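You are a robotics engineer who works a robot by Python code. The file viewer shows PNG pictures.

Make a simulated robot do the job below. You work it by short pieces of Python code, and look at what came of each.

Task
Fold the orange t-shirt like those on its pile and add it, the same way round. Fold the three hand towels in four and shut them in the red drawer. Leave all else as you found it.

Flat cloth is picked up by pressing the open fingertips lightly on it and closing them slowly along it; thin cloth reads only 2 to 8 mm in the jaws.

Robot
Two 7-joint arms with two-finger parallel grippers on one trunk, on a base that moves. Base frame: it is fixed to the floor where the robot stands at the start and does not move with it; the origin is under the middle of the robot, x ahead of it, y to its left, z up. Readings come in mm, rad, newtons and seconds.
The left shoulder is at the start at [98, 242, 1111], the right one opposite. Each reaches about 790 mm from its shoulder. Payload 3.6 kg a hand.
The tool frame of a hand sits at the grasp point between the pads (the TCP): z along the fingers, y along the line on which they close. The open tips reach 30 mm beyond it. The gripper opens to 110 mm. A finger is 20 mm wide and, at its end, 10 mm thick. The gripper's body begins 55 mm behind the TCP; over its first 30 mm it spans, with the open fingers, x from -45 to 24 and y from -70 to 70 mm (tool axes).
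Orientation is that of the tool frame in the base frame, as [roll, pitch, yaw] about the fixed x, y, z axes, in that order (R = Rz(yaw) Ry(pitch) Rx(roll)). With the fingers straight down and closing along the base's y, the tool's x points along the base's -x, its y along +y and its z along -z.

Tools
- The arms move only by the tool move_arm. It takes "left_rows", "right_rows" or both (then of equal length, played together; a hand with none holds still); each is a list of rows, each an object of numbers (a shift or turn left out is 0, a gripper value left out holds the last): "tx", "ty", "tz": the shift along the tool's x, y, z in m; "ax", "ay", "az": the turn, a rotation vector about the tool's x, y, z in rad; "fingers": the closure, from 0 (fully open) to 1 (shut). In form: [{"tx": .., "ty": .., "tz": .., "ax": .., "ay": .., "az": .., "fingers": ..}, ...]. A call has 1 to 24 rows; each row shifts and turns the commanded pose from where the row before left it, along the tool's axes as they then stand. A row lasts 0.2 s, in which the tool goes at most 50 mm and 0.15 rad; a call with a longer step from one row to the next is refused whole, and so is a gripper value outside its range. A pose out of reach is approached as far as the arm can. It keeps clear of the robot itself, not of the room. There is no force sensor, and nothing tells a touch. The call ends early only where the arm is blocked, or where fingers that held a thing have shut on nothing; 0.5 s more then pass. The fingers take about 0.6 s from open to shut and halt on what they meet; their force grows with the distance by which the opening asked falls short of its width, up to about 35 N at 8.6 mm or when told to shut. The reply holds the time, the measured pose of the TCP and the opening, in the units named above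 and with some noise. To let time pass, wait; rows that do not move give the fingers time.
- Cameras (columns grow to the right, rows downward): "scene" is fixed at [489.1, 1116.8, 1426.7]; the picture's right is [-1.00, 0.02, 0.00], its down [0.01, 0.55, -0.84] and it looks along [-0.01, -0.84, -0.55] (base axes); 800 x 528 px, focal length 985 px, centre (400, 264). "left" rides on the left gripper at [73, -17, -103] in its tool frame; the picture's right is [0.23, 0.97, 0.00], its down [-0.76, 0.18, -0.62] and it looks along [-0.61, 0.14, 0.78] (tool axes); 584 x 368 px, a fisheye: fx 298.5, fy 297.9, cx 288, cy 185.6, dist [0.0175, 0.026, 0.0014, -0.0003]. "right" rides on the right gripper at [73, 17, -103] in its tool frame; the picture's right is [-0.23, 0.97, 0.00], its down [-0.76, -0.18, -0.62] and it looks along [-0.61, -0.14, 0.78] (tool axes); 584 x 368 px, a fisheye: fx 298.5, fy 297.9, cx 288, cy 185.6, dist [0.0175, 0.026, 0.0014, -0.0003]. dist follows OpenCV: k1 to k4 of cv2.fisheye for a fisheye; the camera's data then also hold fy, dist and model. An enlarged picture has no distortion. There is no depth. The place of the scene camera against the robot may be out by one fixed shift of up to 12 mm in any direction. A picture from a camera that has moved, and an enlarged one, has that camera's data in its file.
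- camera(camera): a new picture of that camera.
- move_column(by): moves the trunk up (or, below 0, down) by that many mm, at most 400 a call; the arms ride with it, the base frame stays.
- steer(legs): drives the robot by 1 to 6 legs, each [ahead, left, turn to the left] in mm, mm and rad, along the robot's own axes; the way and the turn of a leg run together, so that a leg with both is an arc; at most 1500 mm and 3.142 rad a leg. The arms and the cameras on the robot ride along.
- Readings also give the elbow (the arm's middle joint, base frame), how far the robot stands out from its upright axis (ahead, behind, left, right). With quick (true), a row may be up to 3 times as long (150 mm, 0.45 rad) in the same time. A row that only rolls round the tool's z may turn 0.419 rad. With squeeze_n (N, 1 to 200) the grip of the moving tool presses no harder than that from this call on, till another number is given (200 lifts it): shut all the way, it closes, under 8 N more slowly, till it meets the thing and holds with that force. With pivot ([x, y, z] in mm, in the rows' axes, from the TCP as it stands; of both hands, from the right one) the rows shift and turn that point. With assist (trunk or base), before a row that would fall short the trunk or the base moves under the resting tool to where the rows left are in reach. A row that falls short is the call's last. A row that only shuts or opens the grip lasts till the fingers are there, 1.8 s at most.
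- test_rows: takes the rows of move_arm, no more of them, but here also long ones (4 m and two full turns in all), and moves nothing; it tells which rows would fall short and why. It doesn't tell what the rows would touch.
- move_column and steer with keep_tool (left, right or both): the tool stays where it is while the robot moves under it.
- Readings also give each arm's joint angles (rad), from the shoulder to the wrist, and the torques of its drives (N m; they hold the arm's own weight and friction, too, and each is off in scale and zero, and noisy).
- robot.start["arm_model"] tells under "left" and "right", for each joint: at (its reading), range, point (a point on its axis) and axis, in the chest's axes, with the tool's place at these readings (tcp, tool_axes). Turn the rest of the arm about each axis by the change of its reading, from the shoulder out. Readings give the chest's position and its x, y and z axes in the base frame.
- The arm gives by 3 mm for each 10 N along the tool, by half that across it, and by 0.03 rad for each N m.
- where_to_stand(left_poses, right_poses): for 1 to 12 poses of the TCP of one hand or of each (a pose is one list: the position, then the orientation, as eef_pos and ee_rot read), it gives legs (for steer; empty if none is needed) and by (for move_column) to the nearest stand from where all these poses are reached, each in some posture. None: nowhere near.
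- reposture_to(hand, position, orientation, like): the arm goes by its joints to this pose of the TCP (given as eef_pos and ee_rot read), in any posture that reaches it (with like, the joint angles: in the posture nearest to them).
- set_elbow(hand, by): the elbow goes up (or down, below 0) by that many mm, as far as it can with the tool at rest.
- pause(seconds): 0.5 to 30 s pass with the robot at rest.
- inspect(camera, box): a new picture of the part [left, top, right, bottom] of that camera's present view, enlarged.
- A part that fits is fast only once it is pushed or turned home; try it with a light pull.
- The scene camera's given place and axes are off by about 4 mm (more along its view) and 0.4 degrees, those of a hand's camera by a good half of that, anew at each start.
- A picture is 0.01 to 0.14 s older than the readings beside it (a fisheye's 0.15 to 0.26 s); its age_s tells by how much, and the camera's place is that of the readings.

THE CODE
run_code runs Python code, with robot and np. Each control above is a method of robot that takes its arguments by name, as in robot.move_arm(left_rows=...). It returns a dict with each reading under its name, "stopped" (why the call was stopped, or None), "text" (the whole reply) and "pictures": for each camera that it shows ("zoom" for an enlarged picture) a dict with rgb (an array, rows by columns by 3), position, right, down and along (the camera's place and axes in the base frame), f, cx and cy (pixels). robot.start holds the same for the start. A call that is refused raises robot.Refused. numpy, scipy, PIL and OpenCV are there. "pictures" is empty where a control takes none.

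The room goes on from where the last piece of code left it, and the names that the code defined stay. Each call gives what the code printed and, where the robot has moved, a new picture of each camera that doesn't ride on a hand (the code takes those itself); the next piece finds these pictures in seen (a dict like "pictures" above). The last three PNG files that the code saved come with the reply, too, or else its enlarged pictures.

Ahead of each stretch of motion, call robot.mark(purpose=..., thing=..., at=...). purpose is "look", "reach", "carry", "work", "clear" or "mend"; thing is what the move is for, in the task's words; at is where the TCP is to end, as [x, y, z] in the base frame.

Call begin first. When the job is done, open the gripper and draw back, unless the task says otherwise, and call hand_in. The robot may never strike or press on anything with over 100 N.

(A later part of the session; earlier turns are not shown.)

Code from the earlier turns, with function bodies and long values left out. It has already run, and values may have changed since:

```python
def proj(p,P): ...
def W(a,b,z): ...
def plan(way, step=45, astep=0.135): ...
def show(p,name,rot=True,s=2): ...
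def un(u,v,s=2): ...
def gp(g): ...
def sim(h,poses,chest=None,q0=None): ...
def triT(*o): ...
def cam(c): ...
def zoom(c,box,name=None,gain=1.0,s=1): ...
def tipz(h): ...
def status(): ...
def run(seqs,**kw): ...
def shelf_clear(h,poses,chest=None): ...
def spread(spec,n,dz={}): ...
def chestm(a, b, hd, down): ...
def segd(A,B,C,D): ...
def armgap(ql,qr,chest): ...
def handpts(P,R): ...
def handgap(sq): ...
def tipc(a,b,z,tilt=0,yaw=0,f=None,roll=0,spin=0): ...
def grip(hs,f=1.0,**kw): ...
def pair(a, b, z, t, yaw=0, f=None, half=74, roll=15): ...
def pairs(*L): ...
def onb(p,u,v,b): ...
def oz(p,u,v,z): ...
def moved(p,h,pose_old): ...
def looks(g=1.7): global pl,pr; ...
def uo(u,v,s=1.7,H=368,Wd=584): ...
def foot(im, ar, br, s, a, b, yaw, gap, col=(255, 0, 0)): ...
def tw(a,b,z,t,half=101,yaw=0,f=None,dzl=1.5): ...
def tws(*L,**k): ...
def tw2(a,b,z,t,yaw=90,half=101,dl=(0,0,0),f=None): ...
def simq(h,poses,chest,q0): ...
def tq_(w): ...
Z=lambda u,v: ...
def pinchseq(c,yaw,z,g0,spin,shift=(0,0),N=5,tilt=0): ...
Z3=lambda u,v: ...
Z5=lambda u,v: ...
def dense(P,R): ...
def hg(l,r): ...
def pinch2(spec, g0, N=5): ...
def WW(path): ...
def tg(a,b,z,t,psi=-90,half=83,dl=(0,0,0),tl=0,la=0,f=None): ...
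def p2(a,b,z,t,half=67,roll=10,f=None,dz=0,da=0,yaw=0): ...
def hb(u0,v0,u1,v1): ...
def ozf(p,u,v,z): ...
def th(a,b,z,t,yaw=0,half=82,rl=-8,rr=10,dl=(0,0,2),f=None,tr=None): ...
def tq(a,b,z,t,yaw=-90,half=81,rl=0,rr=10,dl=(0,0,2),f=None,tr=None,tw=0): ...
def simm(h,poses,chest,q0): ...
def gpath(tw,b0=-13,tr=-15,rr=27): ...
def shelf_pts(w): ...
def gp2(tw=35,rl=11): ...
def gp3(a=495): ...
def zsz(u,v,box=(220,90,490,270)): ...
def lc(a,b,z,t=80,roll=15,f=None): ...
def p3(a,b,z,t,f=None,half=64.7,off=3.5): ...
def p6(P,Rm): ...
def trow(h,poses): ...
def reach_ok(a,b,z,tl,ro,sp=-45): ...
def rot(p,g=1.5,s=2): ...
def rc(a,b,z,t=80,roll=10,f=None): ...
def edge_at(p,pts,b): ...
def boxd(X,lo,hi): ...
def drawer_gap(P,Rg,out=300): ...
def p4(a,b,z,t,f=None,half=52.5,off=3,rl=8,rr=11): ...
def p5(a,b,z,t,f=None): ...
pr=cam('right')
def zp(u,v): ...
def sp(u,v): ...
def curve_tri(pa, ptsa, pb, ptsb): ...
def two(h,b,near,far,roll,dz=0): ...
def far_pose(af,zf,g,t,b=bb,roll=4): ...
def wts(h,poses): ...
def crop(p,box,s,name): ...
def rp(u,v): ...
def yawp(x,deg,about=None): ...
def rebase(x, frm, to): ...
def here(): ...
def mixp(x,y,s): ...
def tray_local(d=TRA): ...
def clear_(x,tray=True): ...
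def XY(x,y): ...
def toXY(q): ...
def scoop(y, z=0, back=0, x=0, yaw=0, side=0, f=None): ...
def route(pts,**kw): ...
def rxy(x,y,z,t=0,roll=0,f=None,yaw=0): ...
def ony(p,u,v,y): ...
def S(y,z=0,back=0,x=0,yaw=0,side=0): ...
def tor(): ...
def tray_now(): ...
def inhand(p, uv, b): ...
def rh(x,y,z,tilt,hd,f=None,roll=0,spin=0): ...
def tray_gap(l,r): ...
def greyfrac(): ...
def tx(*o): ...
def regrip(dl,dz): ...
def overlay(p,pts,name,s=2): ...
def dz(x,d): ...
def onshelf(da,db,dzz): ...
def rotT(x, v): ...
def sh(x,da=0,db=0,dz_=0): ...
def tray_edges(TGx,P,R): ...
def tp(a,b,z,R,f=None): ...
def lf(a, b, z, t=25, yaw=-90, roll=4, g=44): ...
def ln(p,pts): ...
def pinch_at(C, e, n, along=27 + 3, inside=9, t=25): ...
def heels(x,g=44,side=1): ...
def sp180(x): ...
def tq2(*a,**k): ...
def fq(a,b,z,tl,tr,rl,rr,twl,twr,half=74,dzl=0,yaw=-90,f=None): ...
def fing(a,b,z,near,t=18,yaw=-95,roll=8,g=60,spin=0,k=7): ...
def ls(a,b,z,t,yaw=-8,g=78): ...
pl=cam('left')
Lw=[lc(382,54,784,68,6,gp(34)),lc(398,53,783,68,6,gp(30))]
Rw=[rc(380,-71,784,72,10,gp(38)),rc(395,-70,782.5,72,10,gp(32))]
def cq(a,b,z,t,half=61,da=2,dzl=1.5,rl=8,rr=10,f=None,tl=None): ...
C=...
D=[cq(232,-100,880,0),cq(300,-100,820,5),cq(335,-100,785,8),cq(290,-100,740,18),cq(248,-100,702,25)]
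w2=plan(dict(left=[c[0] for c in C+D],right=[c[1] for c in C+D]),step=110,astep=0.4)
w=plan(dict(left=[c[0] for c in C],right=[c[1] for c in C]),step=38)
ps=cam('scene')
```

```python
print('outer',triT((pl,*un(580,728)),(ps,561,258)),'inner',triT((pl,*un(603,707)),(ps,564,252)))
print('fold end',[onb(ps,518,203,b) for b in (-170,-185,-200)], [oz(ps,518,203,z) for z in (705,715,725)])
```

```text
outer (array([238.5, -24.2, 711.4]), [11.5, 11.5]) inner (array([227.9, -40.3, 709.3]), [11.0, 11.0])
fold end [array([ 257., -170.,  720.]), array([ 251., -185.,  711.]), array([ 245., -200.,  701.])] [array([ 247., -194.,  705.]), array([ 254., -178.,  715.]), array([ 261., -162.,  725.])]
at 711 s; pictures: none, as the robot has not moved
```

```python
D=[cq(200,-100,918,0),cq(200,-100,896,0),cq(228,-100,884,-3),cq(265,-100,863,-5),cq(298,-100,833,-3),cq(324,-100,795,2)]
w=plan(dict(left=[c[0] for c in D],right=[c[1] for c in D]),step=30); print(len(w['left']),tq_(w),[min(drawer_gap(*l[:2])) for l in w['left']]); assert 'every row' in tq_(w)
robot.mark(purpose='work',thing='grey hand towel (second fold)',at=[float(v) for v in cq(248,-100,702,25)[1][0]])
run(w); status(); looks(); ps=cam('scene')
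zs=zoom('scene',[440,140,660,320],'z.png',gain=1.5)
```

```text
11 every row is in reach [201, 181, 160, 161, 164, 167, 164, 142, 121, 101, 82]
left tip [325.6 -38.6 794.2] lag [-0.1  0.4 -0.9] z [ 0.02 -0.14 -0.99] gap 4.7 elb [ 159.  231. 1046.] wr [ 320.   -9. 1013.] q [ 1.35 -0.21 -1.4   0.87  1.66 -1.64 -0.02]
right tip [ 322.  -160.3  792.7] lag [ 0.1  0.7 -0.5] z [ 0.03  0.18 -0.98] gap 4.7 elb [  86. -371. 1057.] wr [ 314. -199. 1011.] q [ 1.27  0.83 -1.35  1.6   1.82 -1.55 -0.4 ]
base [-202.   85.] -0.007 chest [-139.   83. 1160.] bow 10.0 trunk [-272.0, 491.0] t 714.9 stopped None
at 715 s; pictures: scene, l.png, r.png, z.png
```

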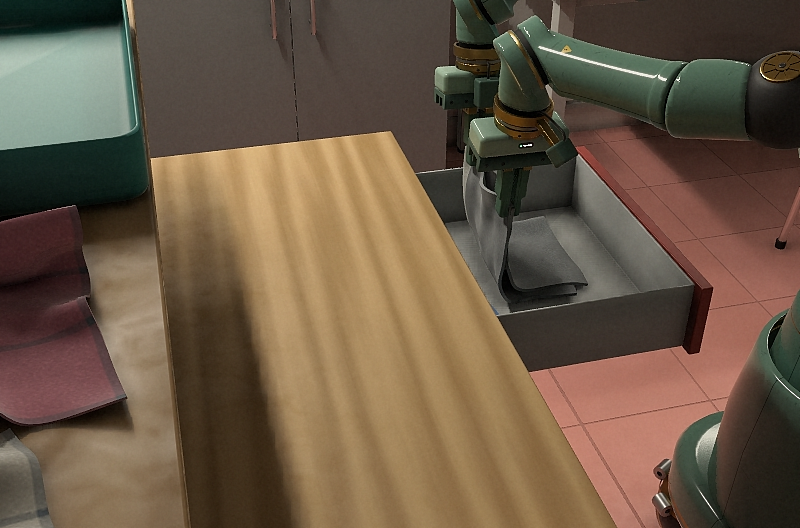

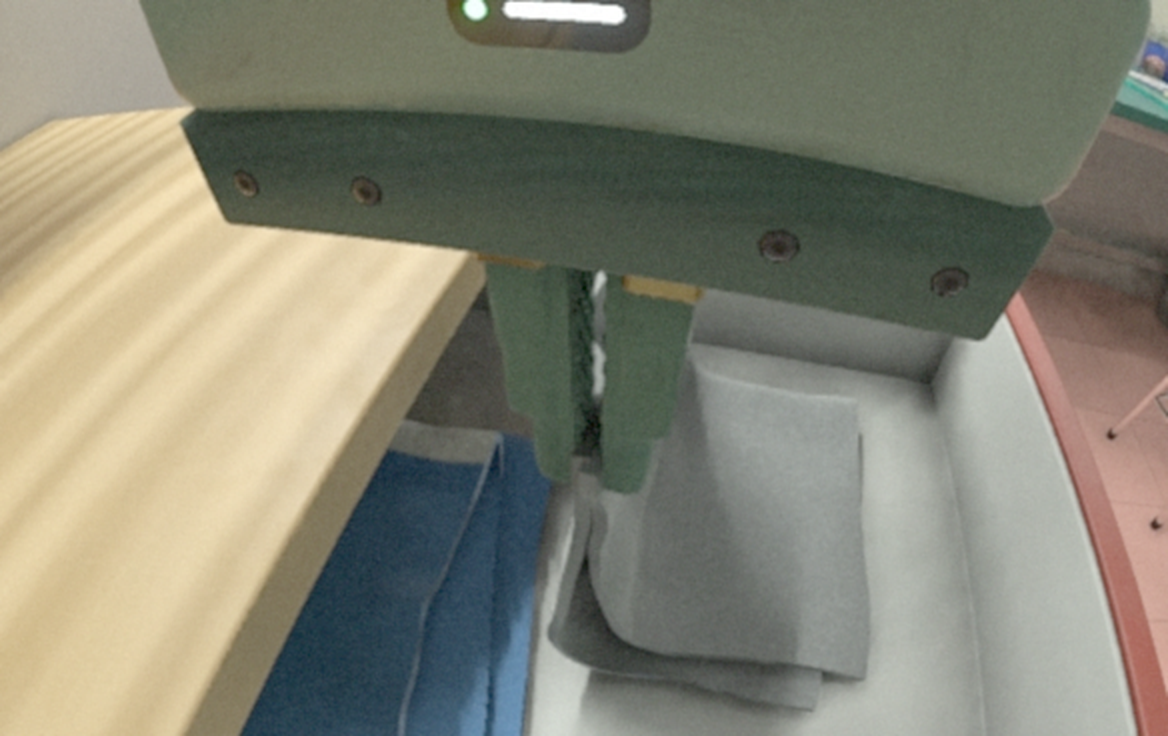

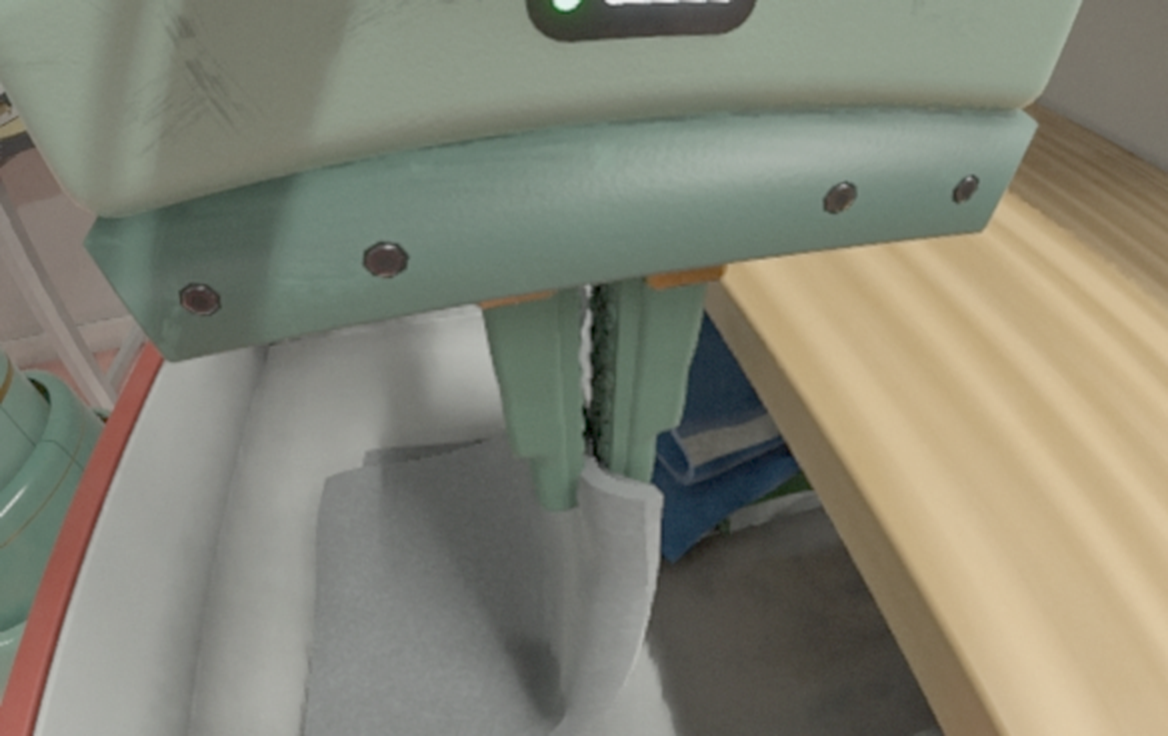

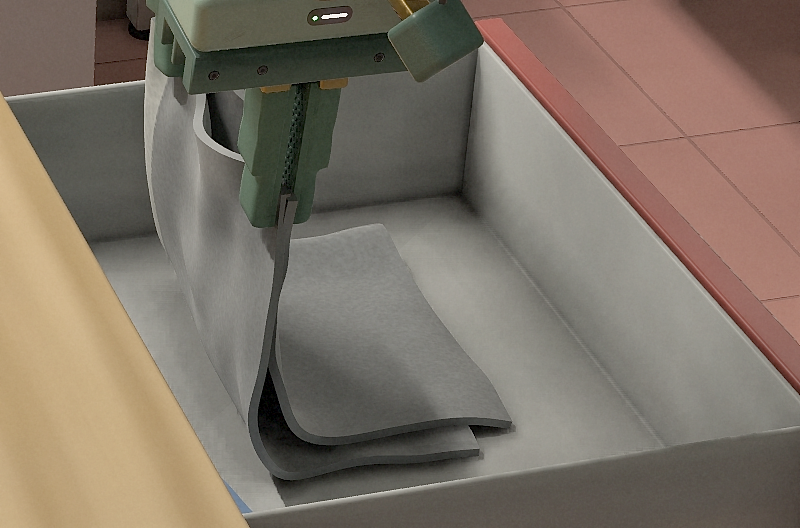

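```python
print('inner',triT((pl,*un(864,678)),(pr,*un(326,478))),'outer',triT((pl,*un(813,709)),(pr,*un(365,452))))
print('fold end',oz(pl,*un(857,399),670),triT((pl,*un(857,399)),(ps,545.5,216.5)),[oz(pl,*un(*uv),665) for uv in [(860,470),(865,580)]])
print('bend',oz(pl,*un(690,655),665),oz(pl,*un(620,672),660), 'side',oz(pl,*un(700,372),675))
print('blue',[oz(pl,*un(*uv),662) for uv in [(548,485),(522,733)]])
```

```text
inner (array([201.6, -35.7, 664.7]), [3.3, 3.3]) outer (array([224.1, -19.4, 663.8]), [3.9, 3.9])
fold end [ 201. -205.  670.] (array([ 199.8, -203.1,  670.3]), [1.9, 1.9]) [array([ 202., -154.,  665.]), array([204., -85., 665.])]
bend [285. -36. 665.] [313. -24. 660.] side [ 300. -202.  675.]
blue [array([ 369., -113.,  662.]), array([346.,  12., 662.])]
at 715 s; pictures: none, as the robot has not moved
```

```python
D=[cq(300,-104,757,8),cq(268,-108,724,14),cq(236,-110,704,18,da=1)]
w=plan(dict(left=[c[0] for c in D],right=[c[1] for c in D]),step=24); print(len(w['left']),tq_(w),[(min(drawer_gap(*l[:2])),min(drawer_gap(*r[:2]))) for l,r in zip(w['left'],w['right'])]); assert 'every row' in tq_(w)
run(w); status(); looks(); ps=cam('scene')
zs=zoom('scene',[470,170,660,320],'z.png',gain=1.6)
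```

```text
7 every row is in reach [(92, 86), (86, 80), (87, 77), (79, 65), (60, 53), (37, 33), (15, 12)]
left tip [235.2 -49.5 704.5] lag [-1.6 -0.4  0.4] z [ 0.3  -0.14 -0.94] gap 4.7 elb [131. 261. 979.] wr [169. -19. 914.] q [ 1.14 -0.11 -1.68  1.32  1.11 -1.49  0.44]
right tip [ 235.6 -169.7  702.5] lag [0.5 1.2 0.1] z [ 0.31  0.18 -0.94] gap 4.7 elb [  -2. -415. 1022.] wr [ 168. -209.  910.] q [ 0.87  1.05 -1.36  1.96  1.04 -1.06 -0.26]
base [-202.   85.] -0.007 chest [-139.   83. 1160.] bow 10.0 trunk [-272.0, 491.0] t 717.2 stopped None
at 717 s; pictures: scene, l.png, r.png, z.png
```

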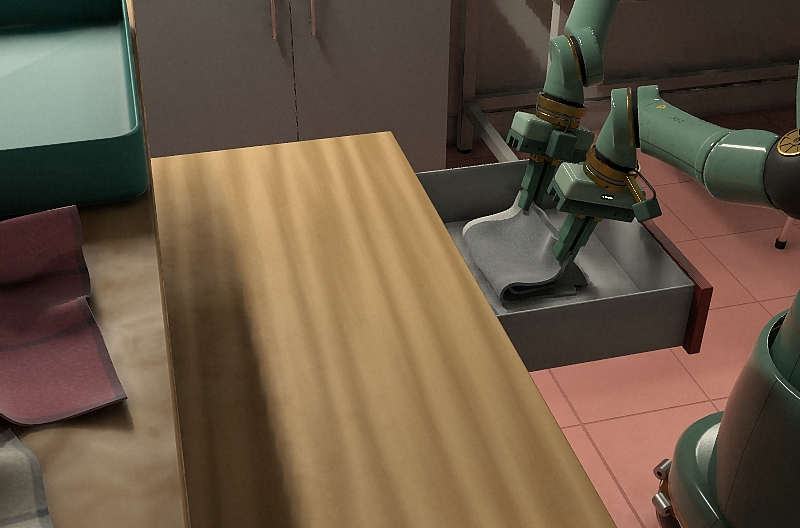

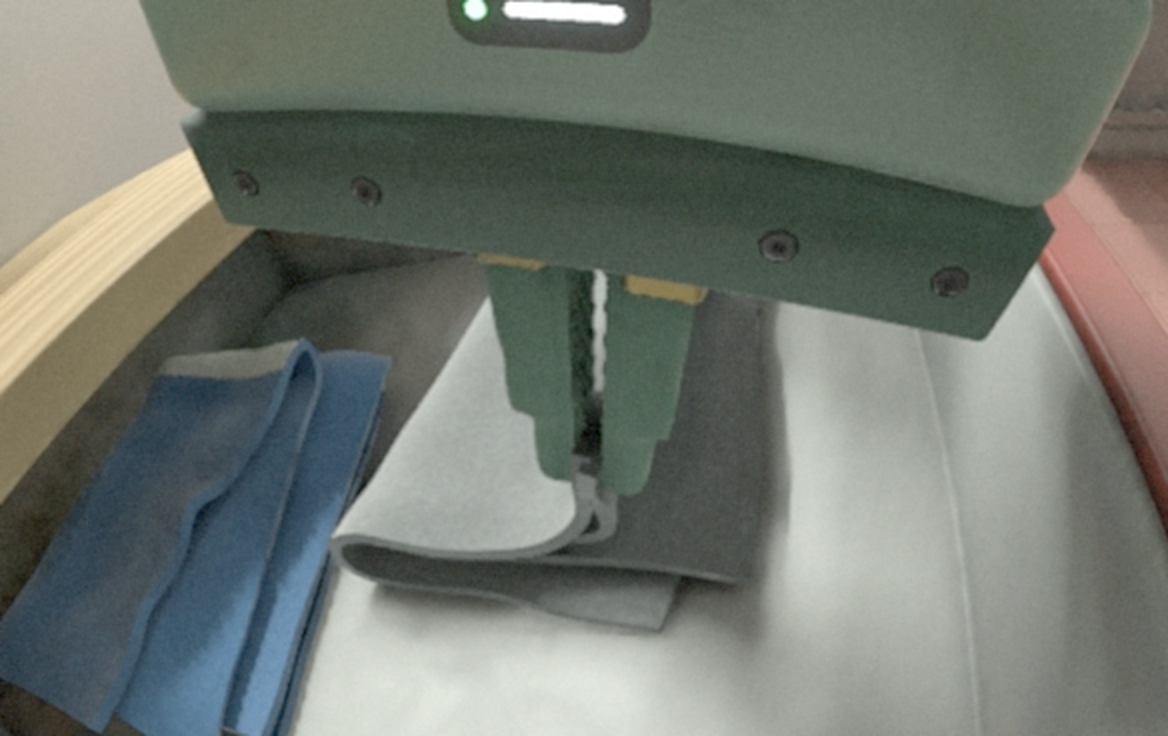

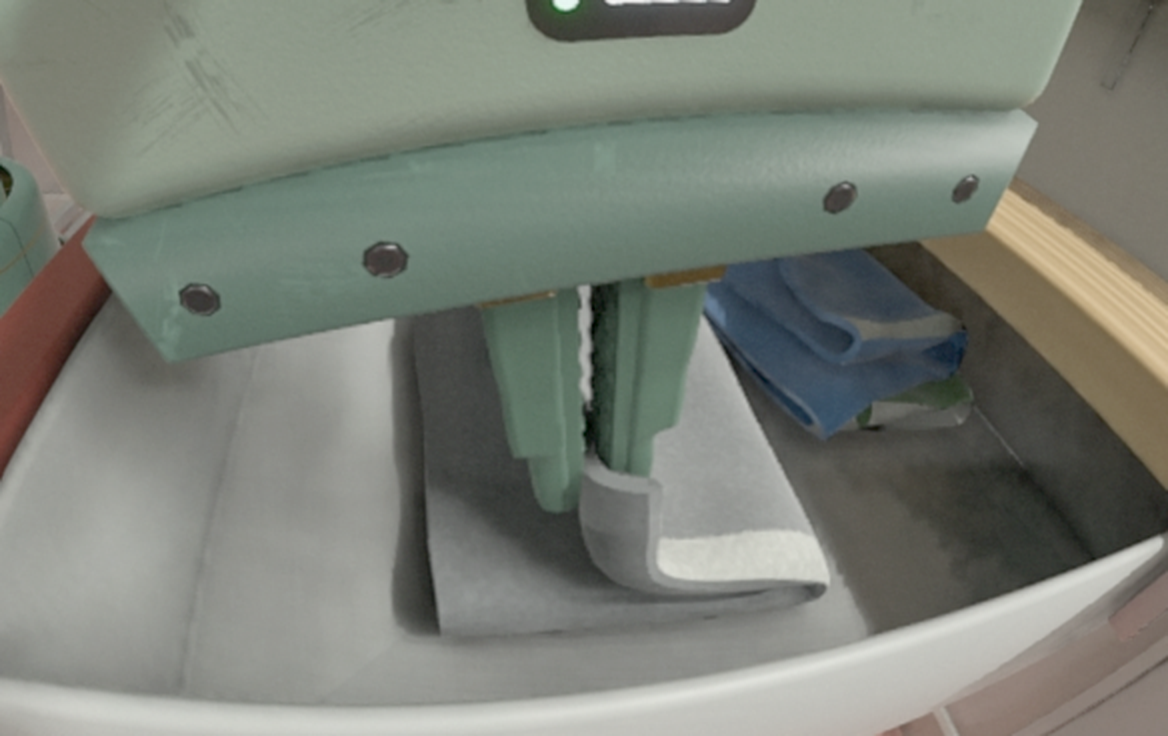

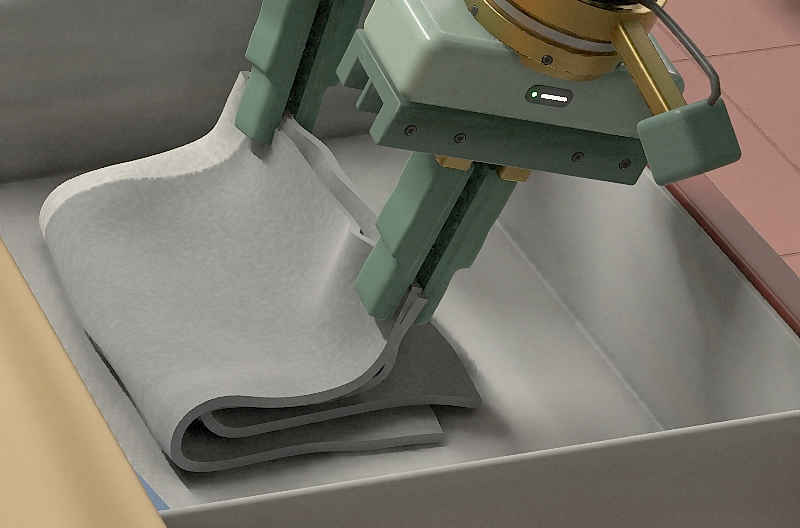

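```python
robot.mark(purpose='clear',thing='grey hand towel',at=[float(v) for v in cq(236,-110,790,14)[1][0]])
grip(['left','right'],gp(78)); status(); looks(); ps=cam('scene')
zs=zoom('scene',[470,170,660,320],'z.png',gain=1.6)
```

```text
left tip [235.5 -49.1 704.5] lag [-1.4 -0.1  0.3] z [ 0.3  -0.14 -0.94] gap 77.9 elb [131. 262. 978.] wr [169. -18. 913.] q [ 1.14 -0.11 -1.68  1.32  1.1  -1.49  0.44]
right tip [ 235.6 -169.8  702.2] lag [ 0.6  1.1 -0.1] z [ 0.3   0.18 -0.94] gap 77.9 elb [  -2. -415. 1022.] wr [ 169. -209.  910.] q [ 0.87  1.05 -1.36  1.96  1.05 -1.07 -0.26]
base [-202.   85.] -0.007 chest [-139.   83. 1160.] bow 10.0 trunk [-272.0, 491.0] t 718.0 stopped None
at 718 s; pictures: scene, l.png, r.png, z.png
```

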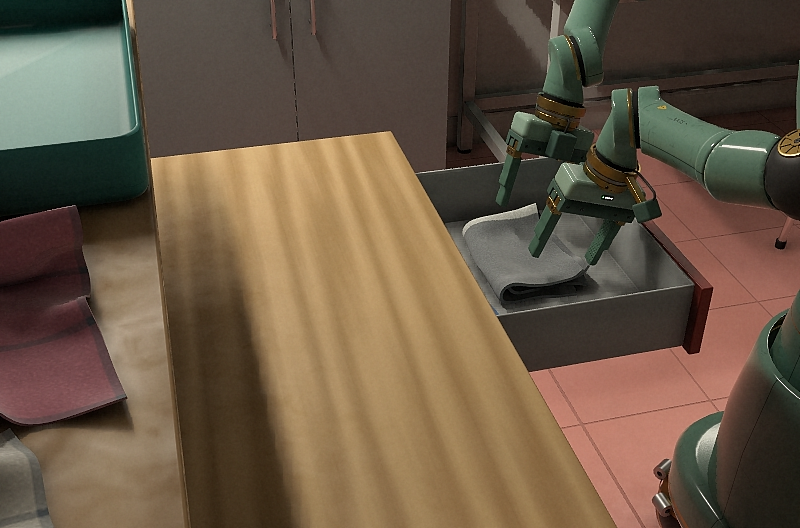

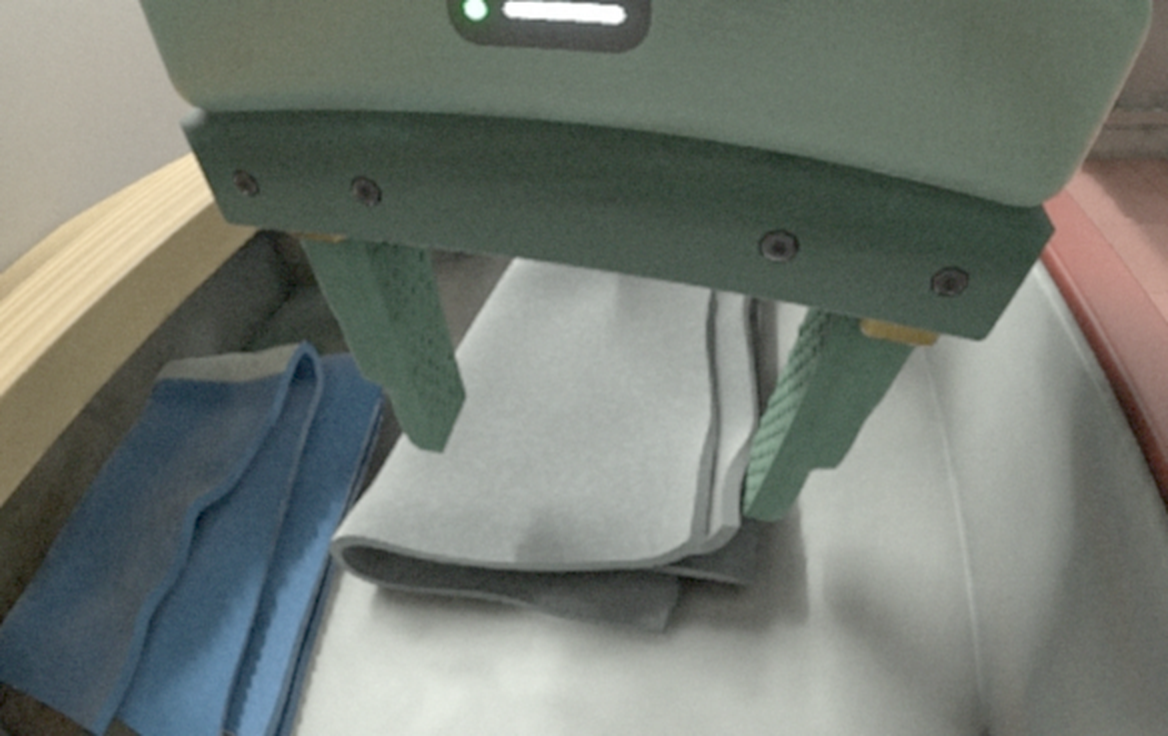

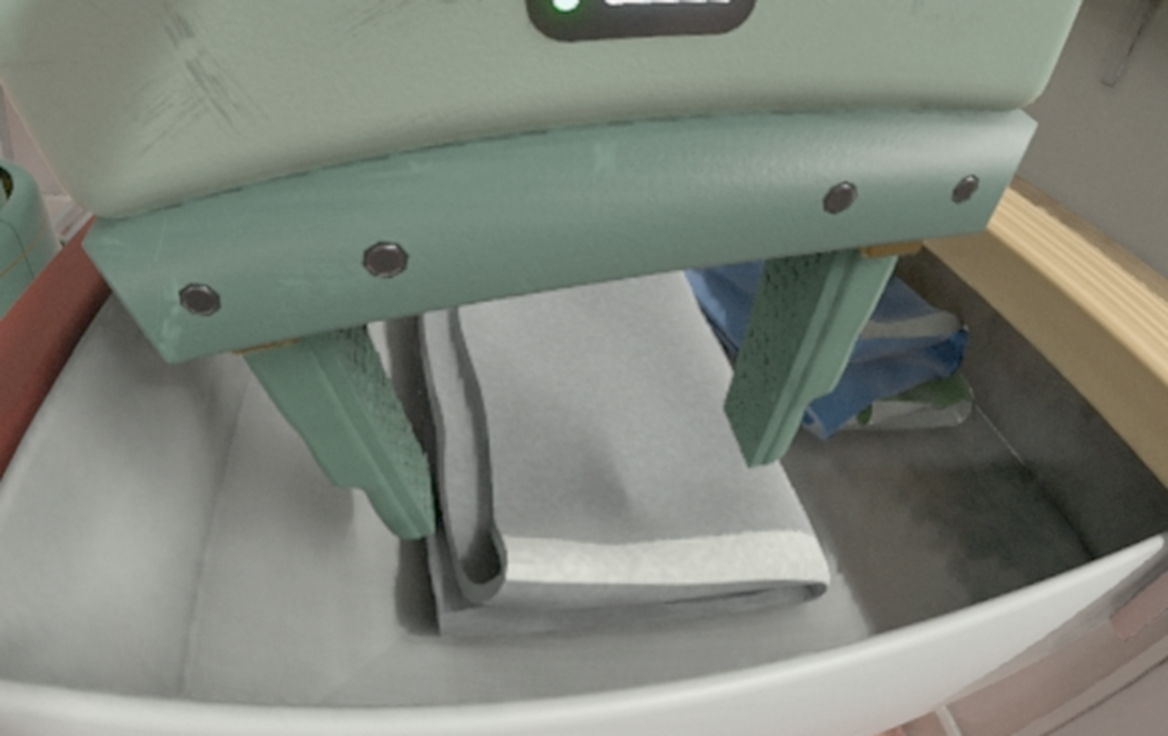

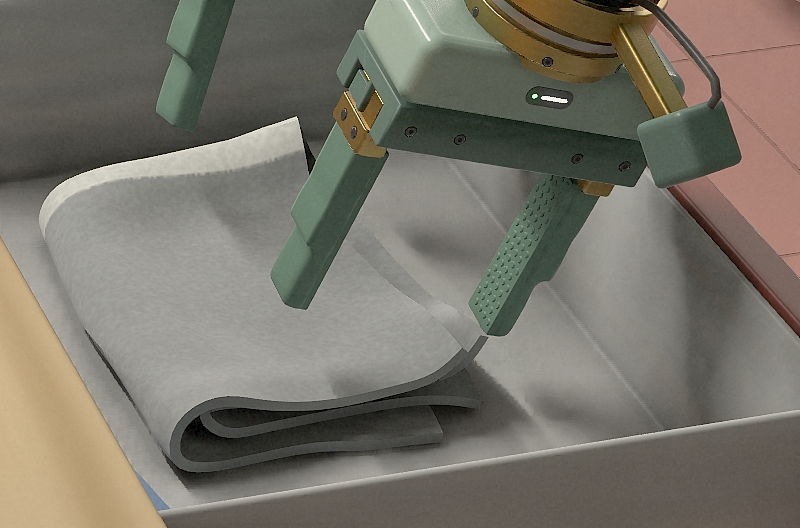

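```python
D=[cq(233,-110,707,18,da=1,f=gp(104)),cq(231,-110,712,17,da=1,f=gp(104))]
w=plan(dict(left=[c[0] for c in D],right=[c[1] for c in D])); print([(min(drawer_gap(*l[:2])),min(drawer_gap(*r[:2]))) for l,r in zip(w['left'],w['right'])]); assert 'every row' in tq_(w)
run(w); status(); looks(); ps=cam('scene')
zs=zoom('scene',[470,170,660,320],'z.png',gain=1.6)
```

```text
[(15, 12), (21, 18)]
left tip [230.3 -48.6 712. ] lag [-1.6  0.3 -0.1] z [ 0.29 -0.14 -0.95] gap 103.9 elb [134. 263. 981.] wr [167. -19. 922.] q [ 1.14 -0.1  -1.67  1.35  1.14 -1.52  0.46]
right tip [ 230.2 -169.8  710.1] lag [ 0.2  1.  -0.3] z [ 0.29  0.18 -0.94] gap 103.9 elb [  -3. -418. 1027.] wr [ 166. -210.  919.] q [ 0.88  1.06 -1.36  1.99  1.08 -1.09 -0.25]
base [-202.   85.] -0.007 chest [-139.   83. 1160.] bow 10.0 trunk [-272.0, 491.0] t 718.8 stopped None
at 719 s; pictures: scene, l.png, r.png, z.png
```

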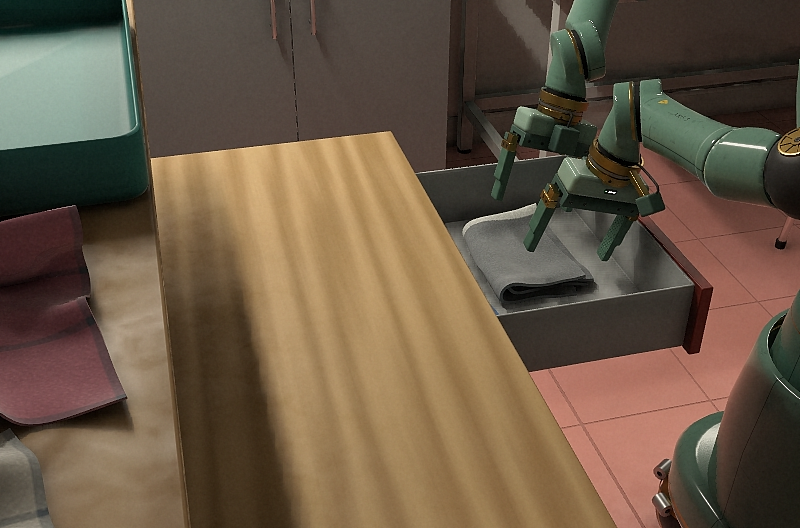

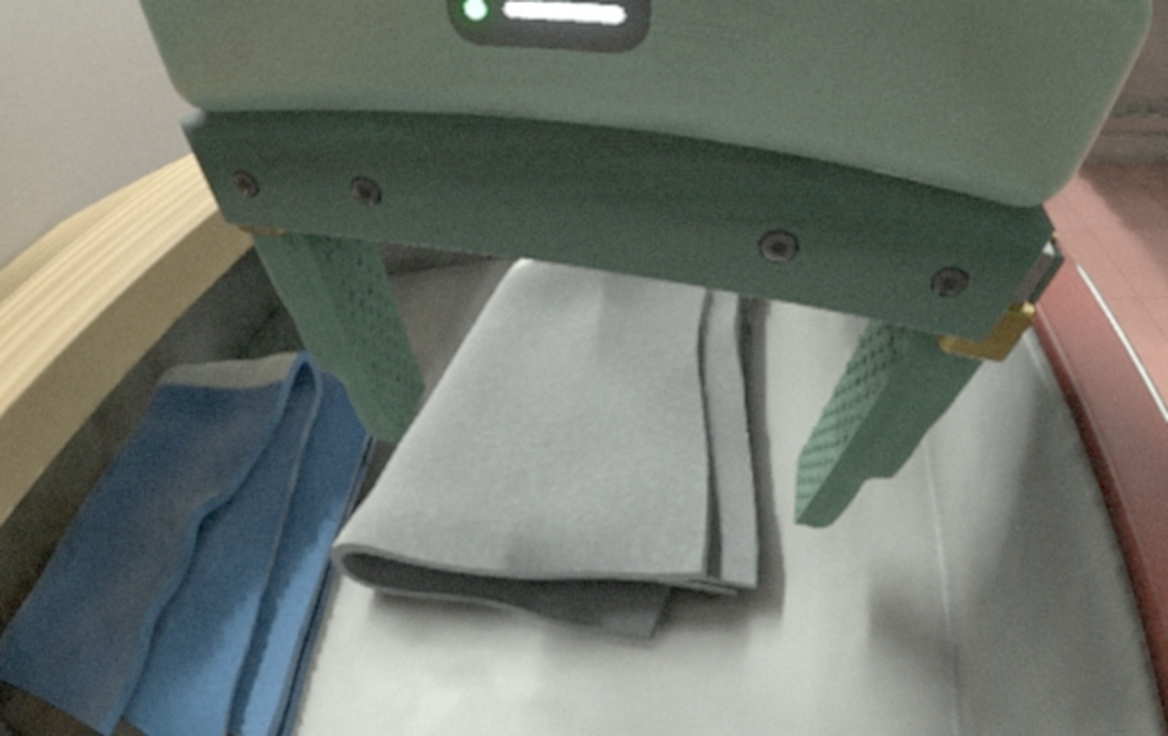

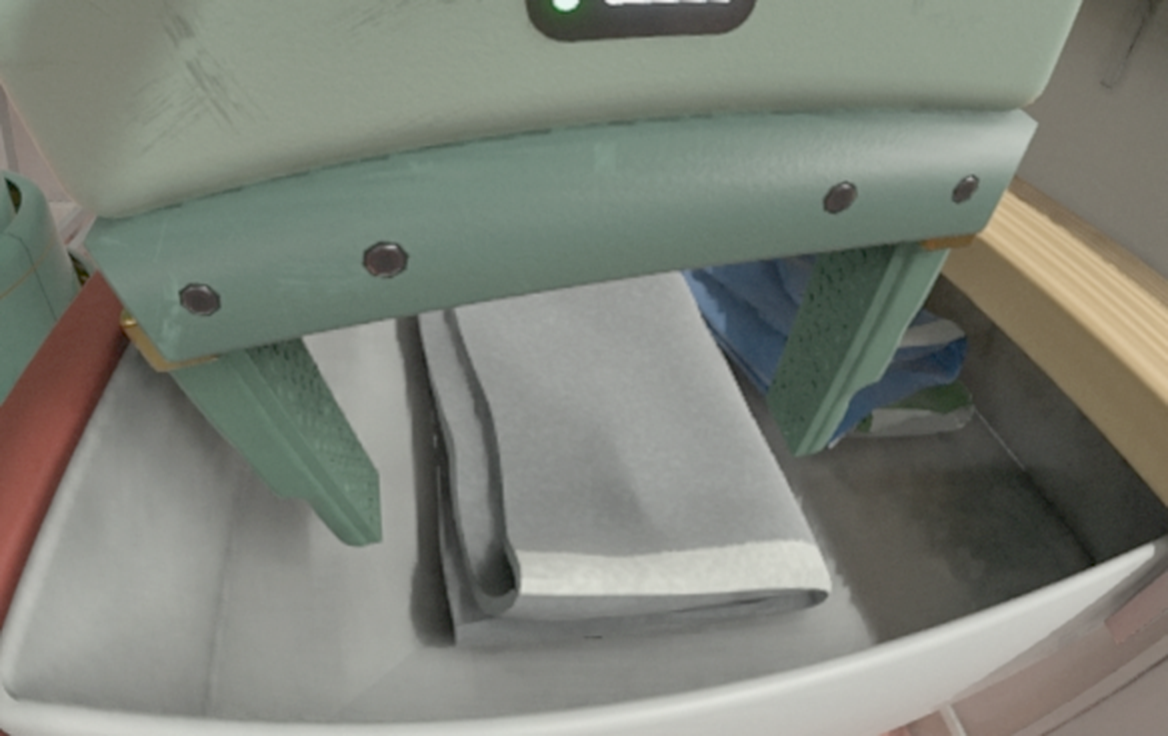

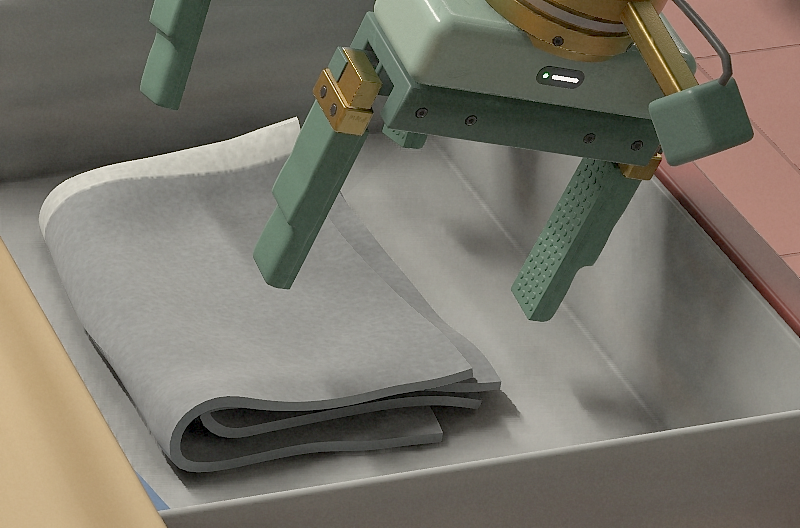

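```python
pl1,pr1=pl,pr
Lw=[lc(236,-45,760,17,8,gp(104)),lc(245,20,825,22,8,gp(104))]
Rw=[rc(232,-172,758,17,10,gp(90)),rc(195,-182,810,14,9,gp(40))]
w=plan(dict(left=Lw,right=Rw)); print([(min(drawer_gap(*l[:2])),min(drawer_gap(*r[:2]))) for l,r in zip(w['left'],w['right'])]); assert 'every row' in tq_(w)
robot.mark(purpose='clear',thing='grey hand towel',at=[float(v) for v in Rw[-1][0]])
run(w); status(); looks(); ps=cam('scene')
```

```text
[(44, 41), (67, 64), (86, 75), (105, 80), (115, 83)]
left tip [244.5  20.2 823.5] lag [-0.3  0.4 -0.1] z [ 0.36 -0.15 -0.92] gap 103.9 elb [ 167.  342. 1029.] wr [ 164.   52. 1027.] q [ 1.32  0.15 -1.58  1.83  1.33 -1.81  0.65]
right tip [ 195.1 -181.4  807.9] lag [ 0.1  0.4 -0.6] z [ 0.24  0.16 -0.96] gap 40.1 elb [ -24. -447. 1081.] wr [ 142. -218. 1020.] q [ 1.03  1.25 -1.3   2.29  1.38 -1.35 -0.14]
base [-202.   85.] -0.007 chest [-139.   83. 1160.] bow 10.0 trunk [-272.0, 491.0] t 720.3 stopped None
at 720 s; pictures: scene, l.png, r.png
```

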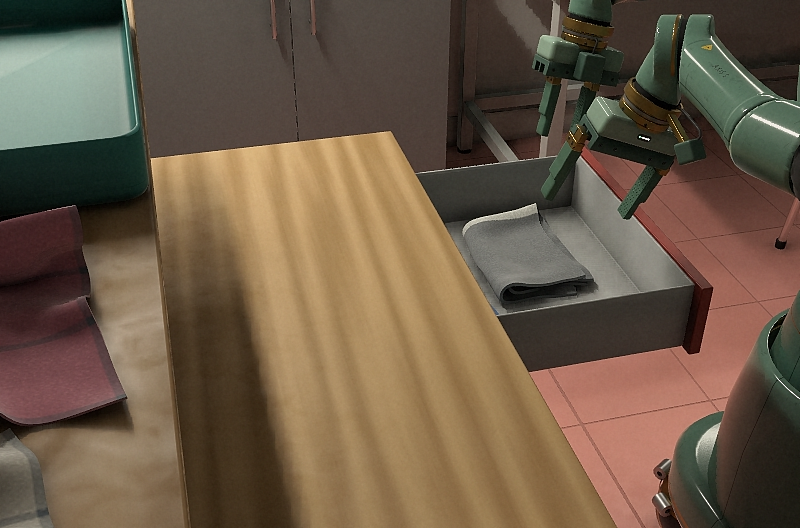

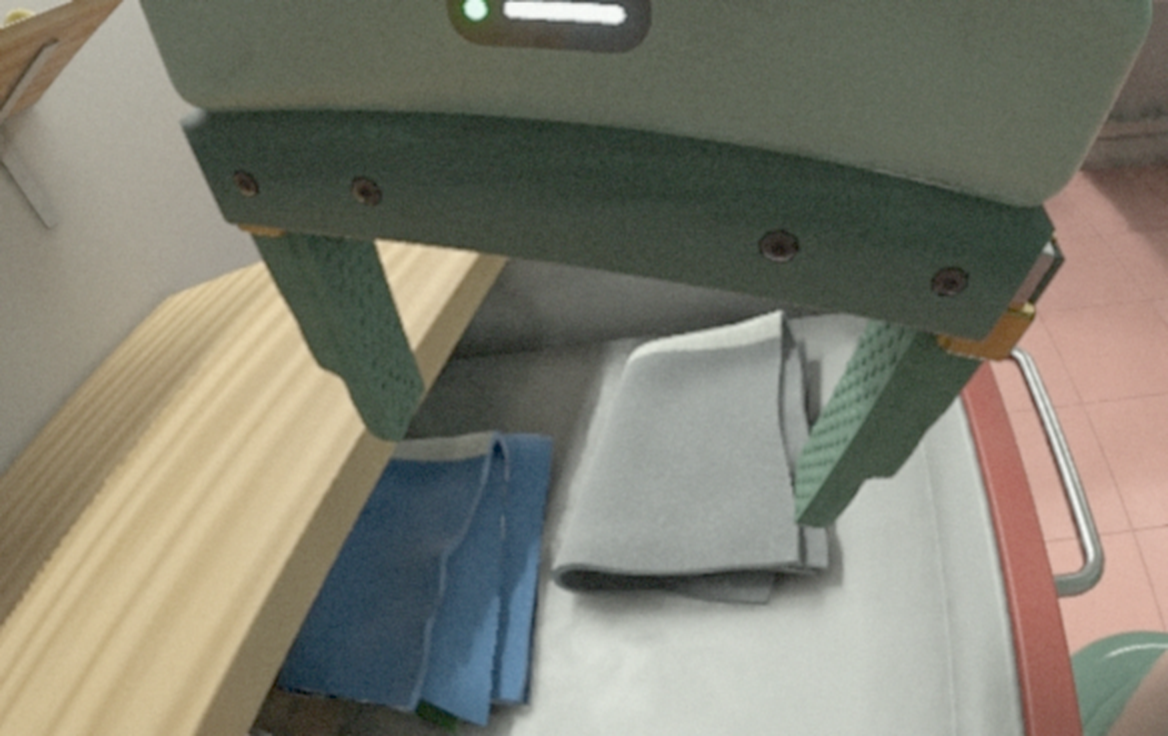

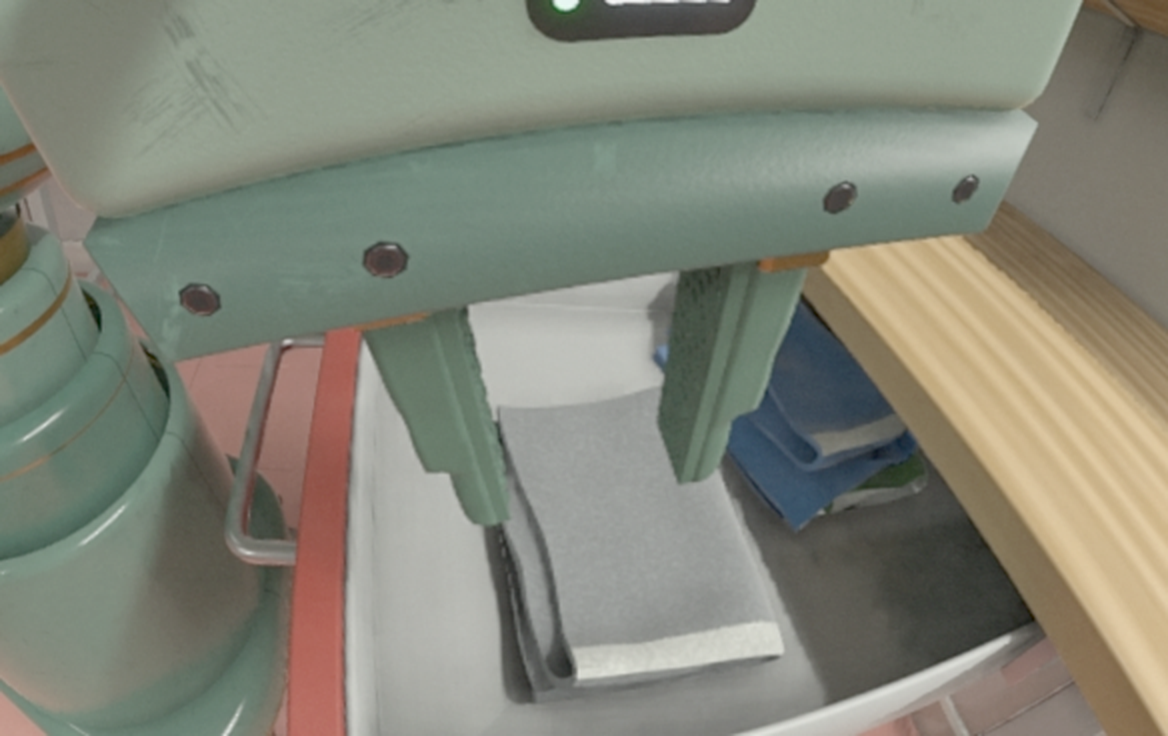

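```python
zl=zoom('left',hb(250,400,586,736),'zl.png',gain=1.9)
print('blue L4',triT((pl,*un(411,712)),(pl1,*un(107,731))))
for n,uv,z in [('L1',(527,702),664),('L3',(486,725),672),('L4',(411,712),685)]: print(n,oz(pl,*un(*uv),z))
print('blue top fold end',triT((pl,*un(497,432)),(pl1,*un(303,353)),(pr,*un(815,452))))
for n,uv,z in [('g outer',(767,603),660),('g inner',(813,573),665),('g top inner',(827,567),670),('g top',(801,566),675),('g fold',(555,573),675),('g fold R',(632,355),675),('g R',(782,312),695)]: print(n,oz(pl,*un(*uv),z))
```

```text
blue L4 (array([378.9,  68. , 695.9]), [1.8, 1.8])
L1 [337.  45. 664.]
L3 [350.  62. 672.]
L4 [386.  67. 685.]
blue top fold end (array([374.3, -96.5, 713.7]), [4.6, 2.9, 7.2])
g outer [224. -18. 660.]
g inner [202. -31. 665.]
g top inner [195. -32. 670.]
g top [207. -30. 675.]
g fold [336. -26. 675.]
g fold R [ 326. -204.  675.]
g R [ 214. -205.  695.]
at 720 s; pictures: zl.png
```

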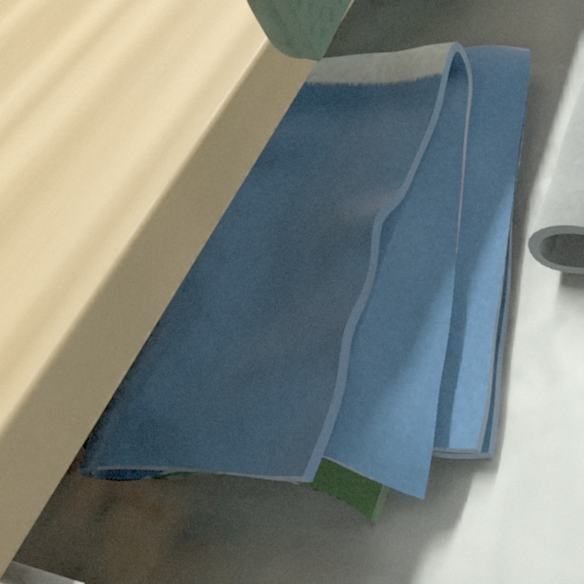

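```python
curve_tri(pl,[un(*q) for q in [(411,710),(422,672),(431,620),(441,575),(452,540),(478,485)]],pl1,[un(*q) for q in [(107,731),(128,680),(148,615),(180,555),(195,518),(235,485),(268,425),(288,375)]])
print('L3 edge'); curve_tri(pl,[un(*q) for q in [(491,690),(497,620),(502,560)]],pl1,[un(*q) for q in [(228,735),(245,650),(265,560),(290,470),(315,400)]])
for t in (55,48):
    x=lc(392,48,698,t,2); print(t,drawer_gap(*x[:2]),clear_(x,False)[1])
```

```text
(array([378.5,  67.5, 696.5]), [1.3, 1.3]) 0
   (array([375.3,  49.9, 701.7]), [0.1, 0.1]) 25
   (array([378.6,  23.3, 706. ]), [0.0, 0.0]) 59
   (array([385.2,  -3.8, 704.3]), [0.1, 0.1]) 91
   (array([393.4, -30.5, 697.9]), [0.1, 0.1]) 130
   (array([389.1, -68.2, 700.7]), [0.2, 0.2]) 170
L3 edge
   (array([354.6,  43.5, 671. ]), [0.1, 0.1]) 7
   (array([358.9,   7.4, 680. ]), [0.1, 0.1]) 66
   (array([363. , -25.2, 688. ]), [0.1, 0.1]) 114
55 [2, 250, 100, 50] 691
48 [17, 250, 104, 42] 698
at 720 s; pictures: none, as the robot has not moved
```

```python
Lw=[lc(310,38,752,42,2,gp(40)),lc(358,40,708,48,2,gp(30))]
w=plan(dict(left=Lw),step=35); print([drawer_gap(*l[:2]) for l in w['left']],drawer_gap(*lc(389,40,701,48,2)[:2])); assert 'every row' in tq_(w)
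robot.mark(purpose='mend',thing='blue hand towel (even its edges)',at=[float(v) for v in lc(389,40,701,48,2)[0]])
run(w); status(); looks()
zl=zoom('left',hb(400,330,800,730),'zl.png',gain=1.9)
```

```text
[[95, 254, 94, 141], [72, 245, 72, 117], [45, 241, 61, 96], [38, 241, 58, 76], [27, 242, 70, 66]] [20, 242, 101, 46]
left tip [356.4  40.3 707.3] lag [-1.5  0.3 -0.4] z [ 0.74 -0.04 -0.67] gap 29.7 elb [142. 303. 983.] wr [193.  48. 856.] q [ 1.19  0.02 -1.87  1.3   0.57 -1.41  0.65]
right tip [ 195.4 -181.3  807.9] lag [ 0.5  0.6 -0.6] z [ 0.24  0.16 -0.96] gap 40.1 elb [ -23. -447. 1080.] wr [ 142. -217. 1020.] q [ 1.03  1.25 -1.3   2.29  1.38 -1.35 -0.14]
base [-202.   85.] -0.007 chest [-139.   84. 1159.] bow 10.0 trunk [-272.0, 491.0] t 721.7 stopped None
at 722 s; pictures: scene, l.png, r.png, zl.png
```

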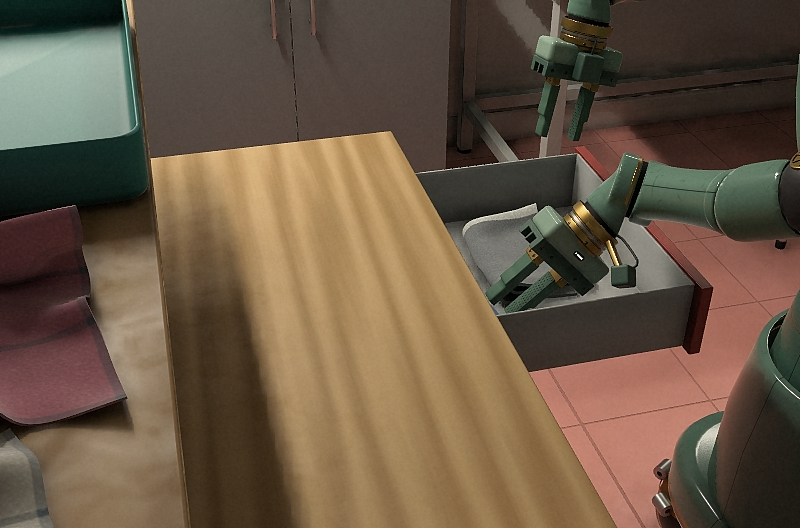

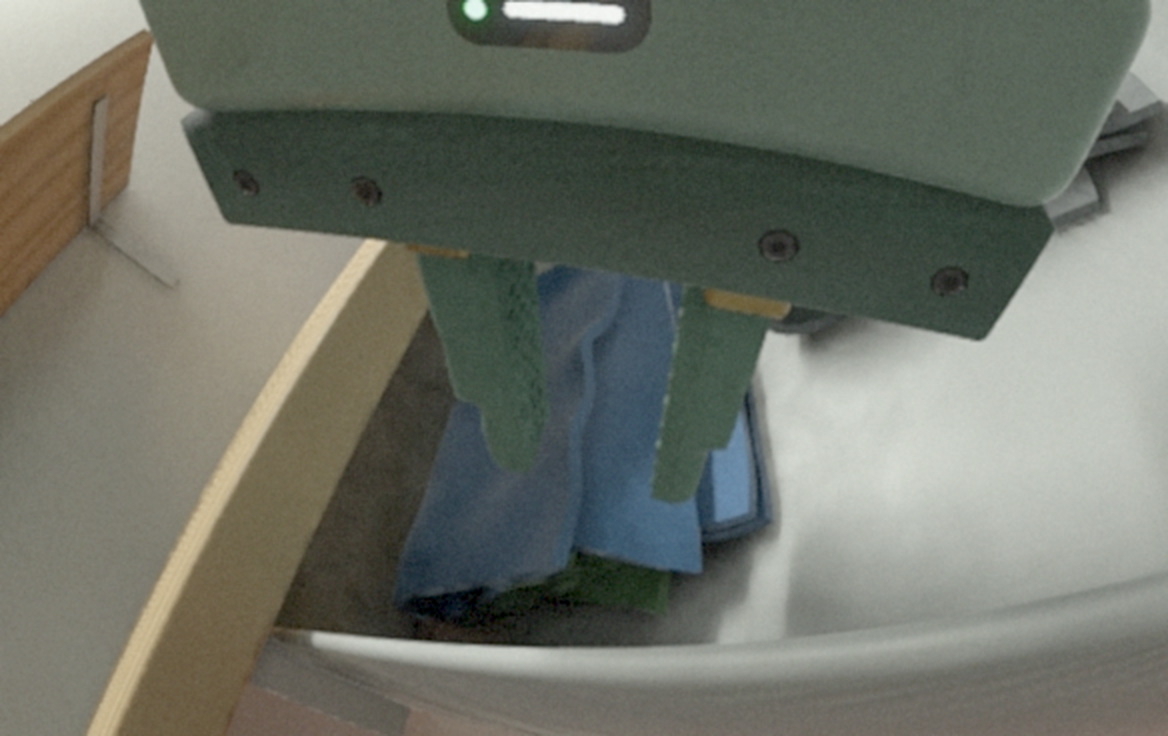

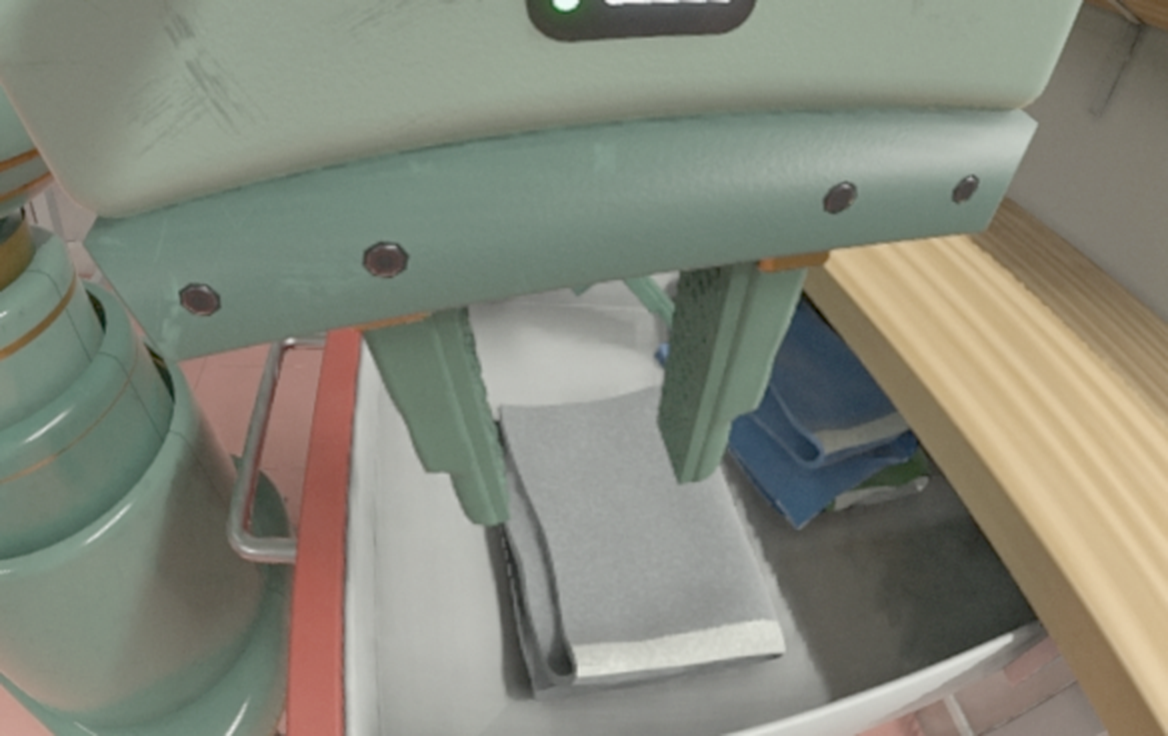

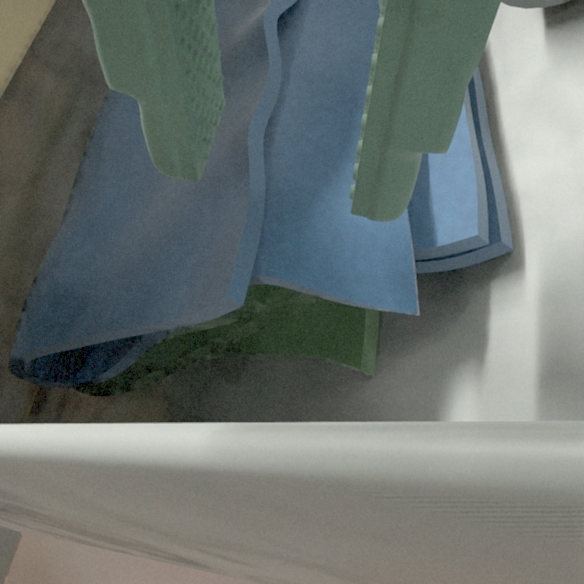

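```python
u,v=proj(pl,np.array([W(378.5,67.5,696.5),W(375.3,49.9,701.7),W(378.6,23.3,706)])); print(np.round(1167-2*u-0.5),np.round(735-2*v-0.5))
w=plan(dict(left=[lc(374,41,701,48,2,gp(28)),lc(390,42,698,48,2,gp(26))]),step=12); assert 'every row' in tq_(w)
run(w); status(); pl=cam('left'); q=dict(pl); q['rgb']=(255*(pl['rgb']/255.)**(1/1.9)).astype(np.uint8); show(q,'l.png')
```

```text
[557. 566. 570.] [576. 510. 429.]
left tip [389.   41.9 697.1] lag [-0.9 -0.2 -0.7] z [ 0.74 -0.03 -0.67] gap 25.7 elb [143. 289. 985.] wr [226.  49. 846.] q [ 1.2  -0.02 -1.88  1.12  0.55 -1.26  0.57]
right tip [ 195.4 -181.3  807.6] lag [ 0.4  0.5 -0.9] z [ 0.24  0.16 -0.96] gap 40.1 elb [ -23. -447. 1080.] wr [ 143. -217. 1020.] q [ 1.03  1.25 -1.3   2.29  1.38 -1.35 -0.14]
base [-202.   85.] -0.007 chest [-139.   83. 1159.] bow 10.0 trunk [-272.0, 491.0] t 722.8 stopped None
at 723 s; pictures: scene, l.png
```

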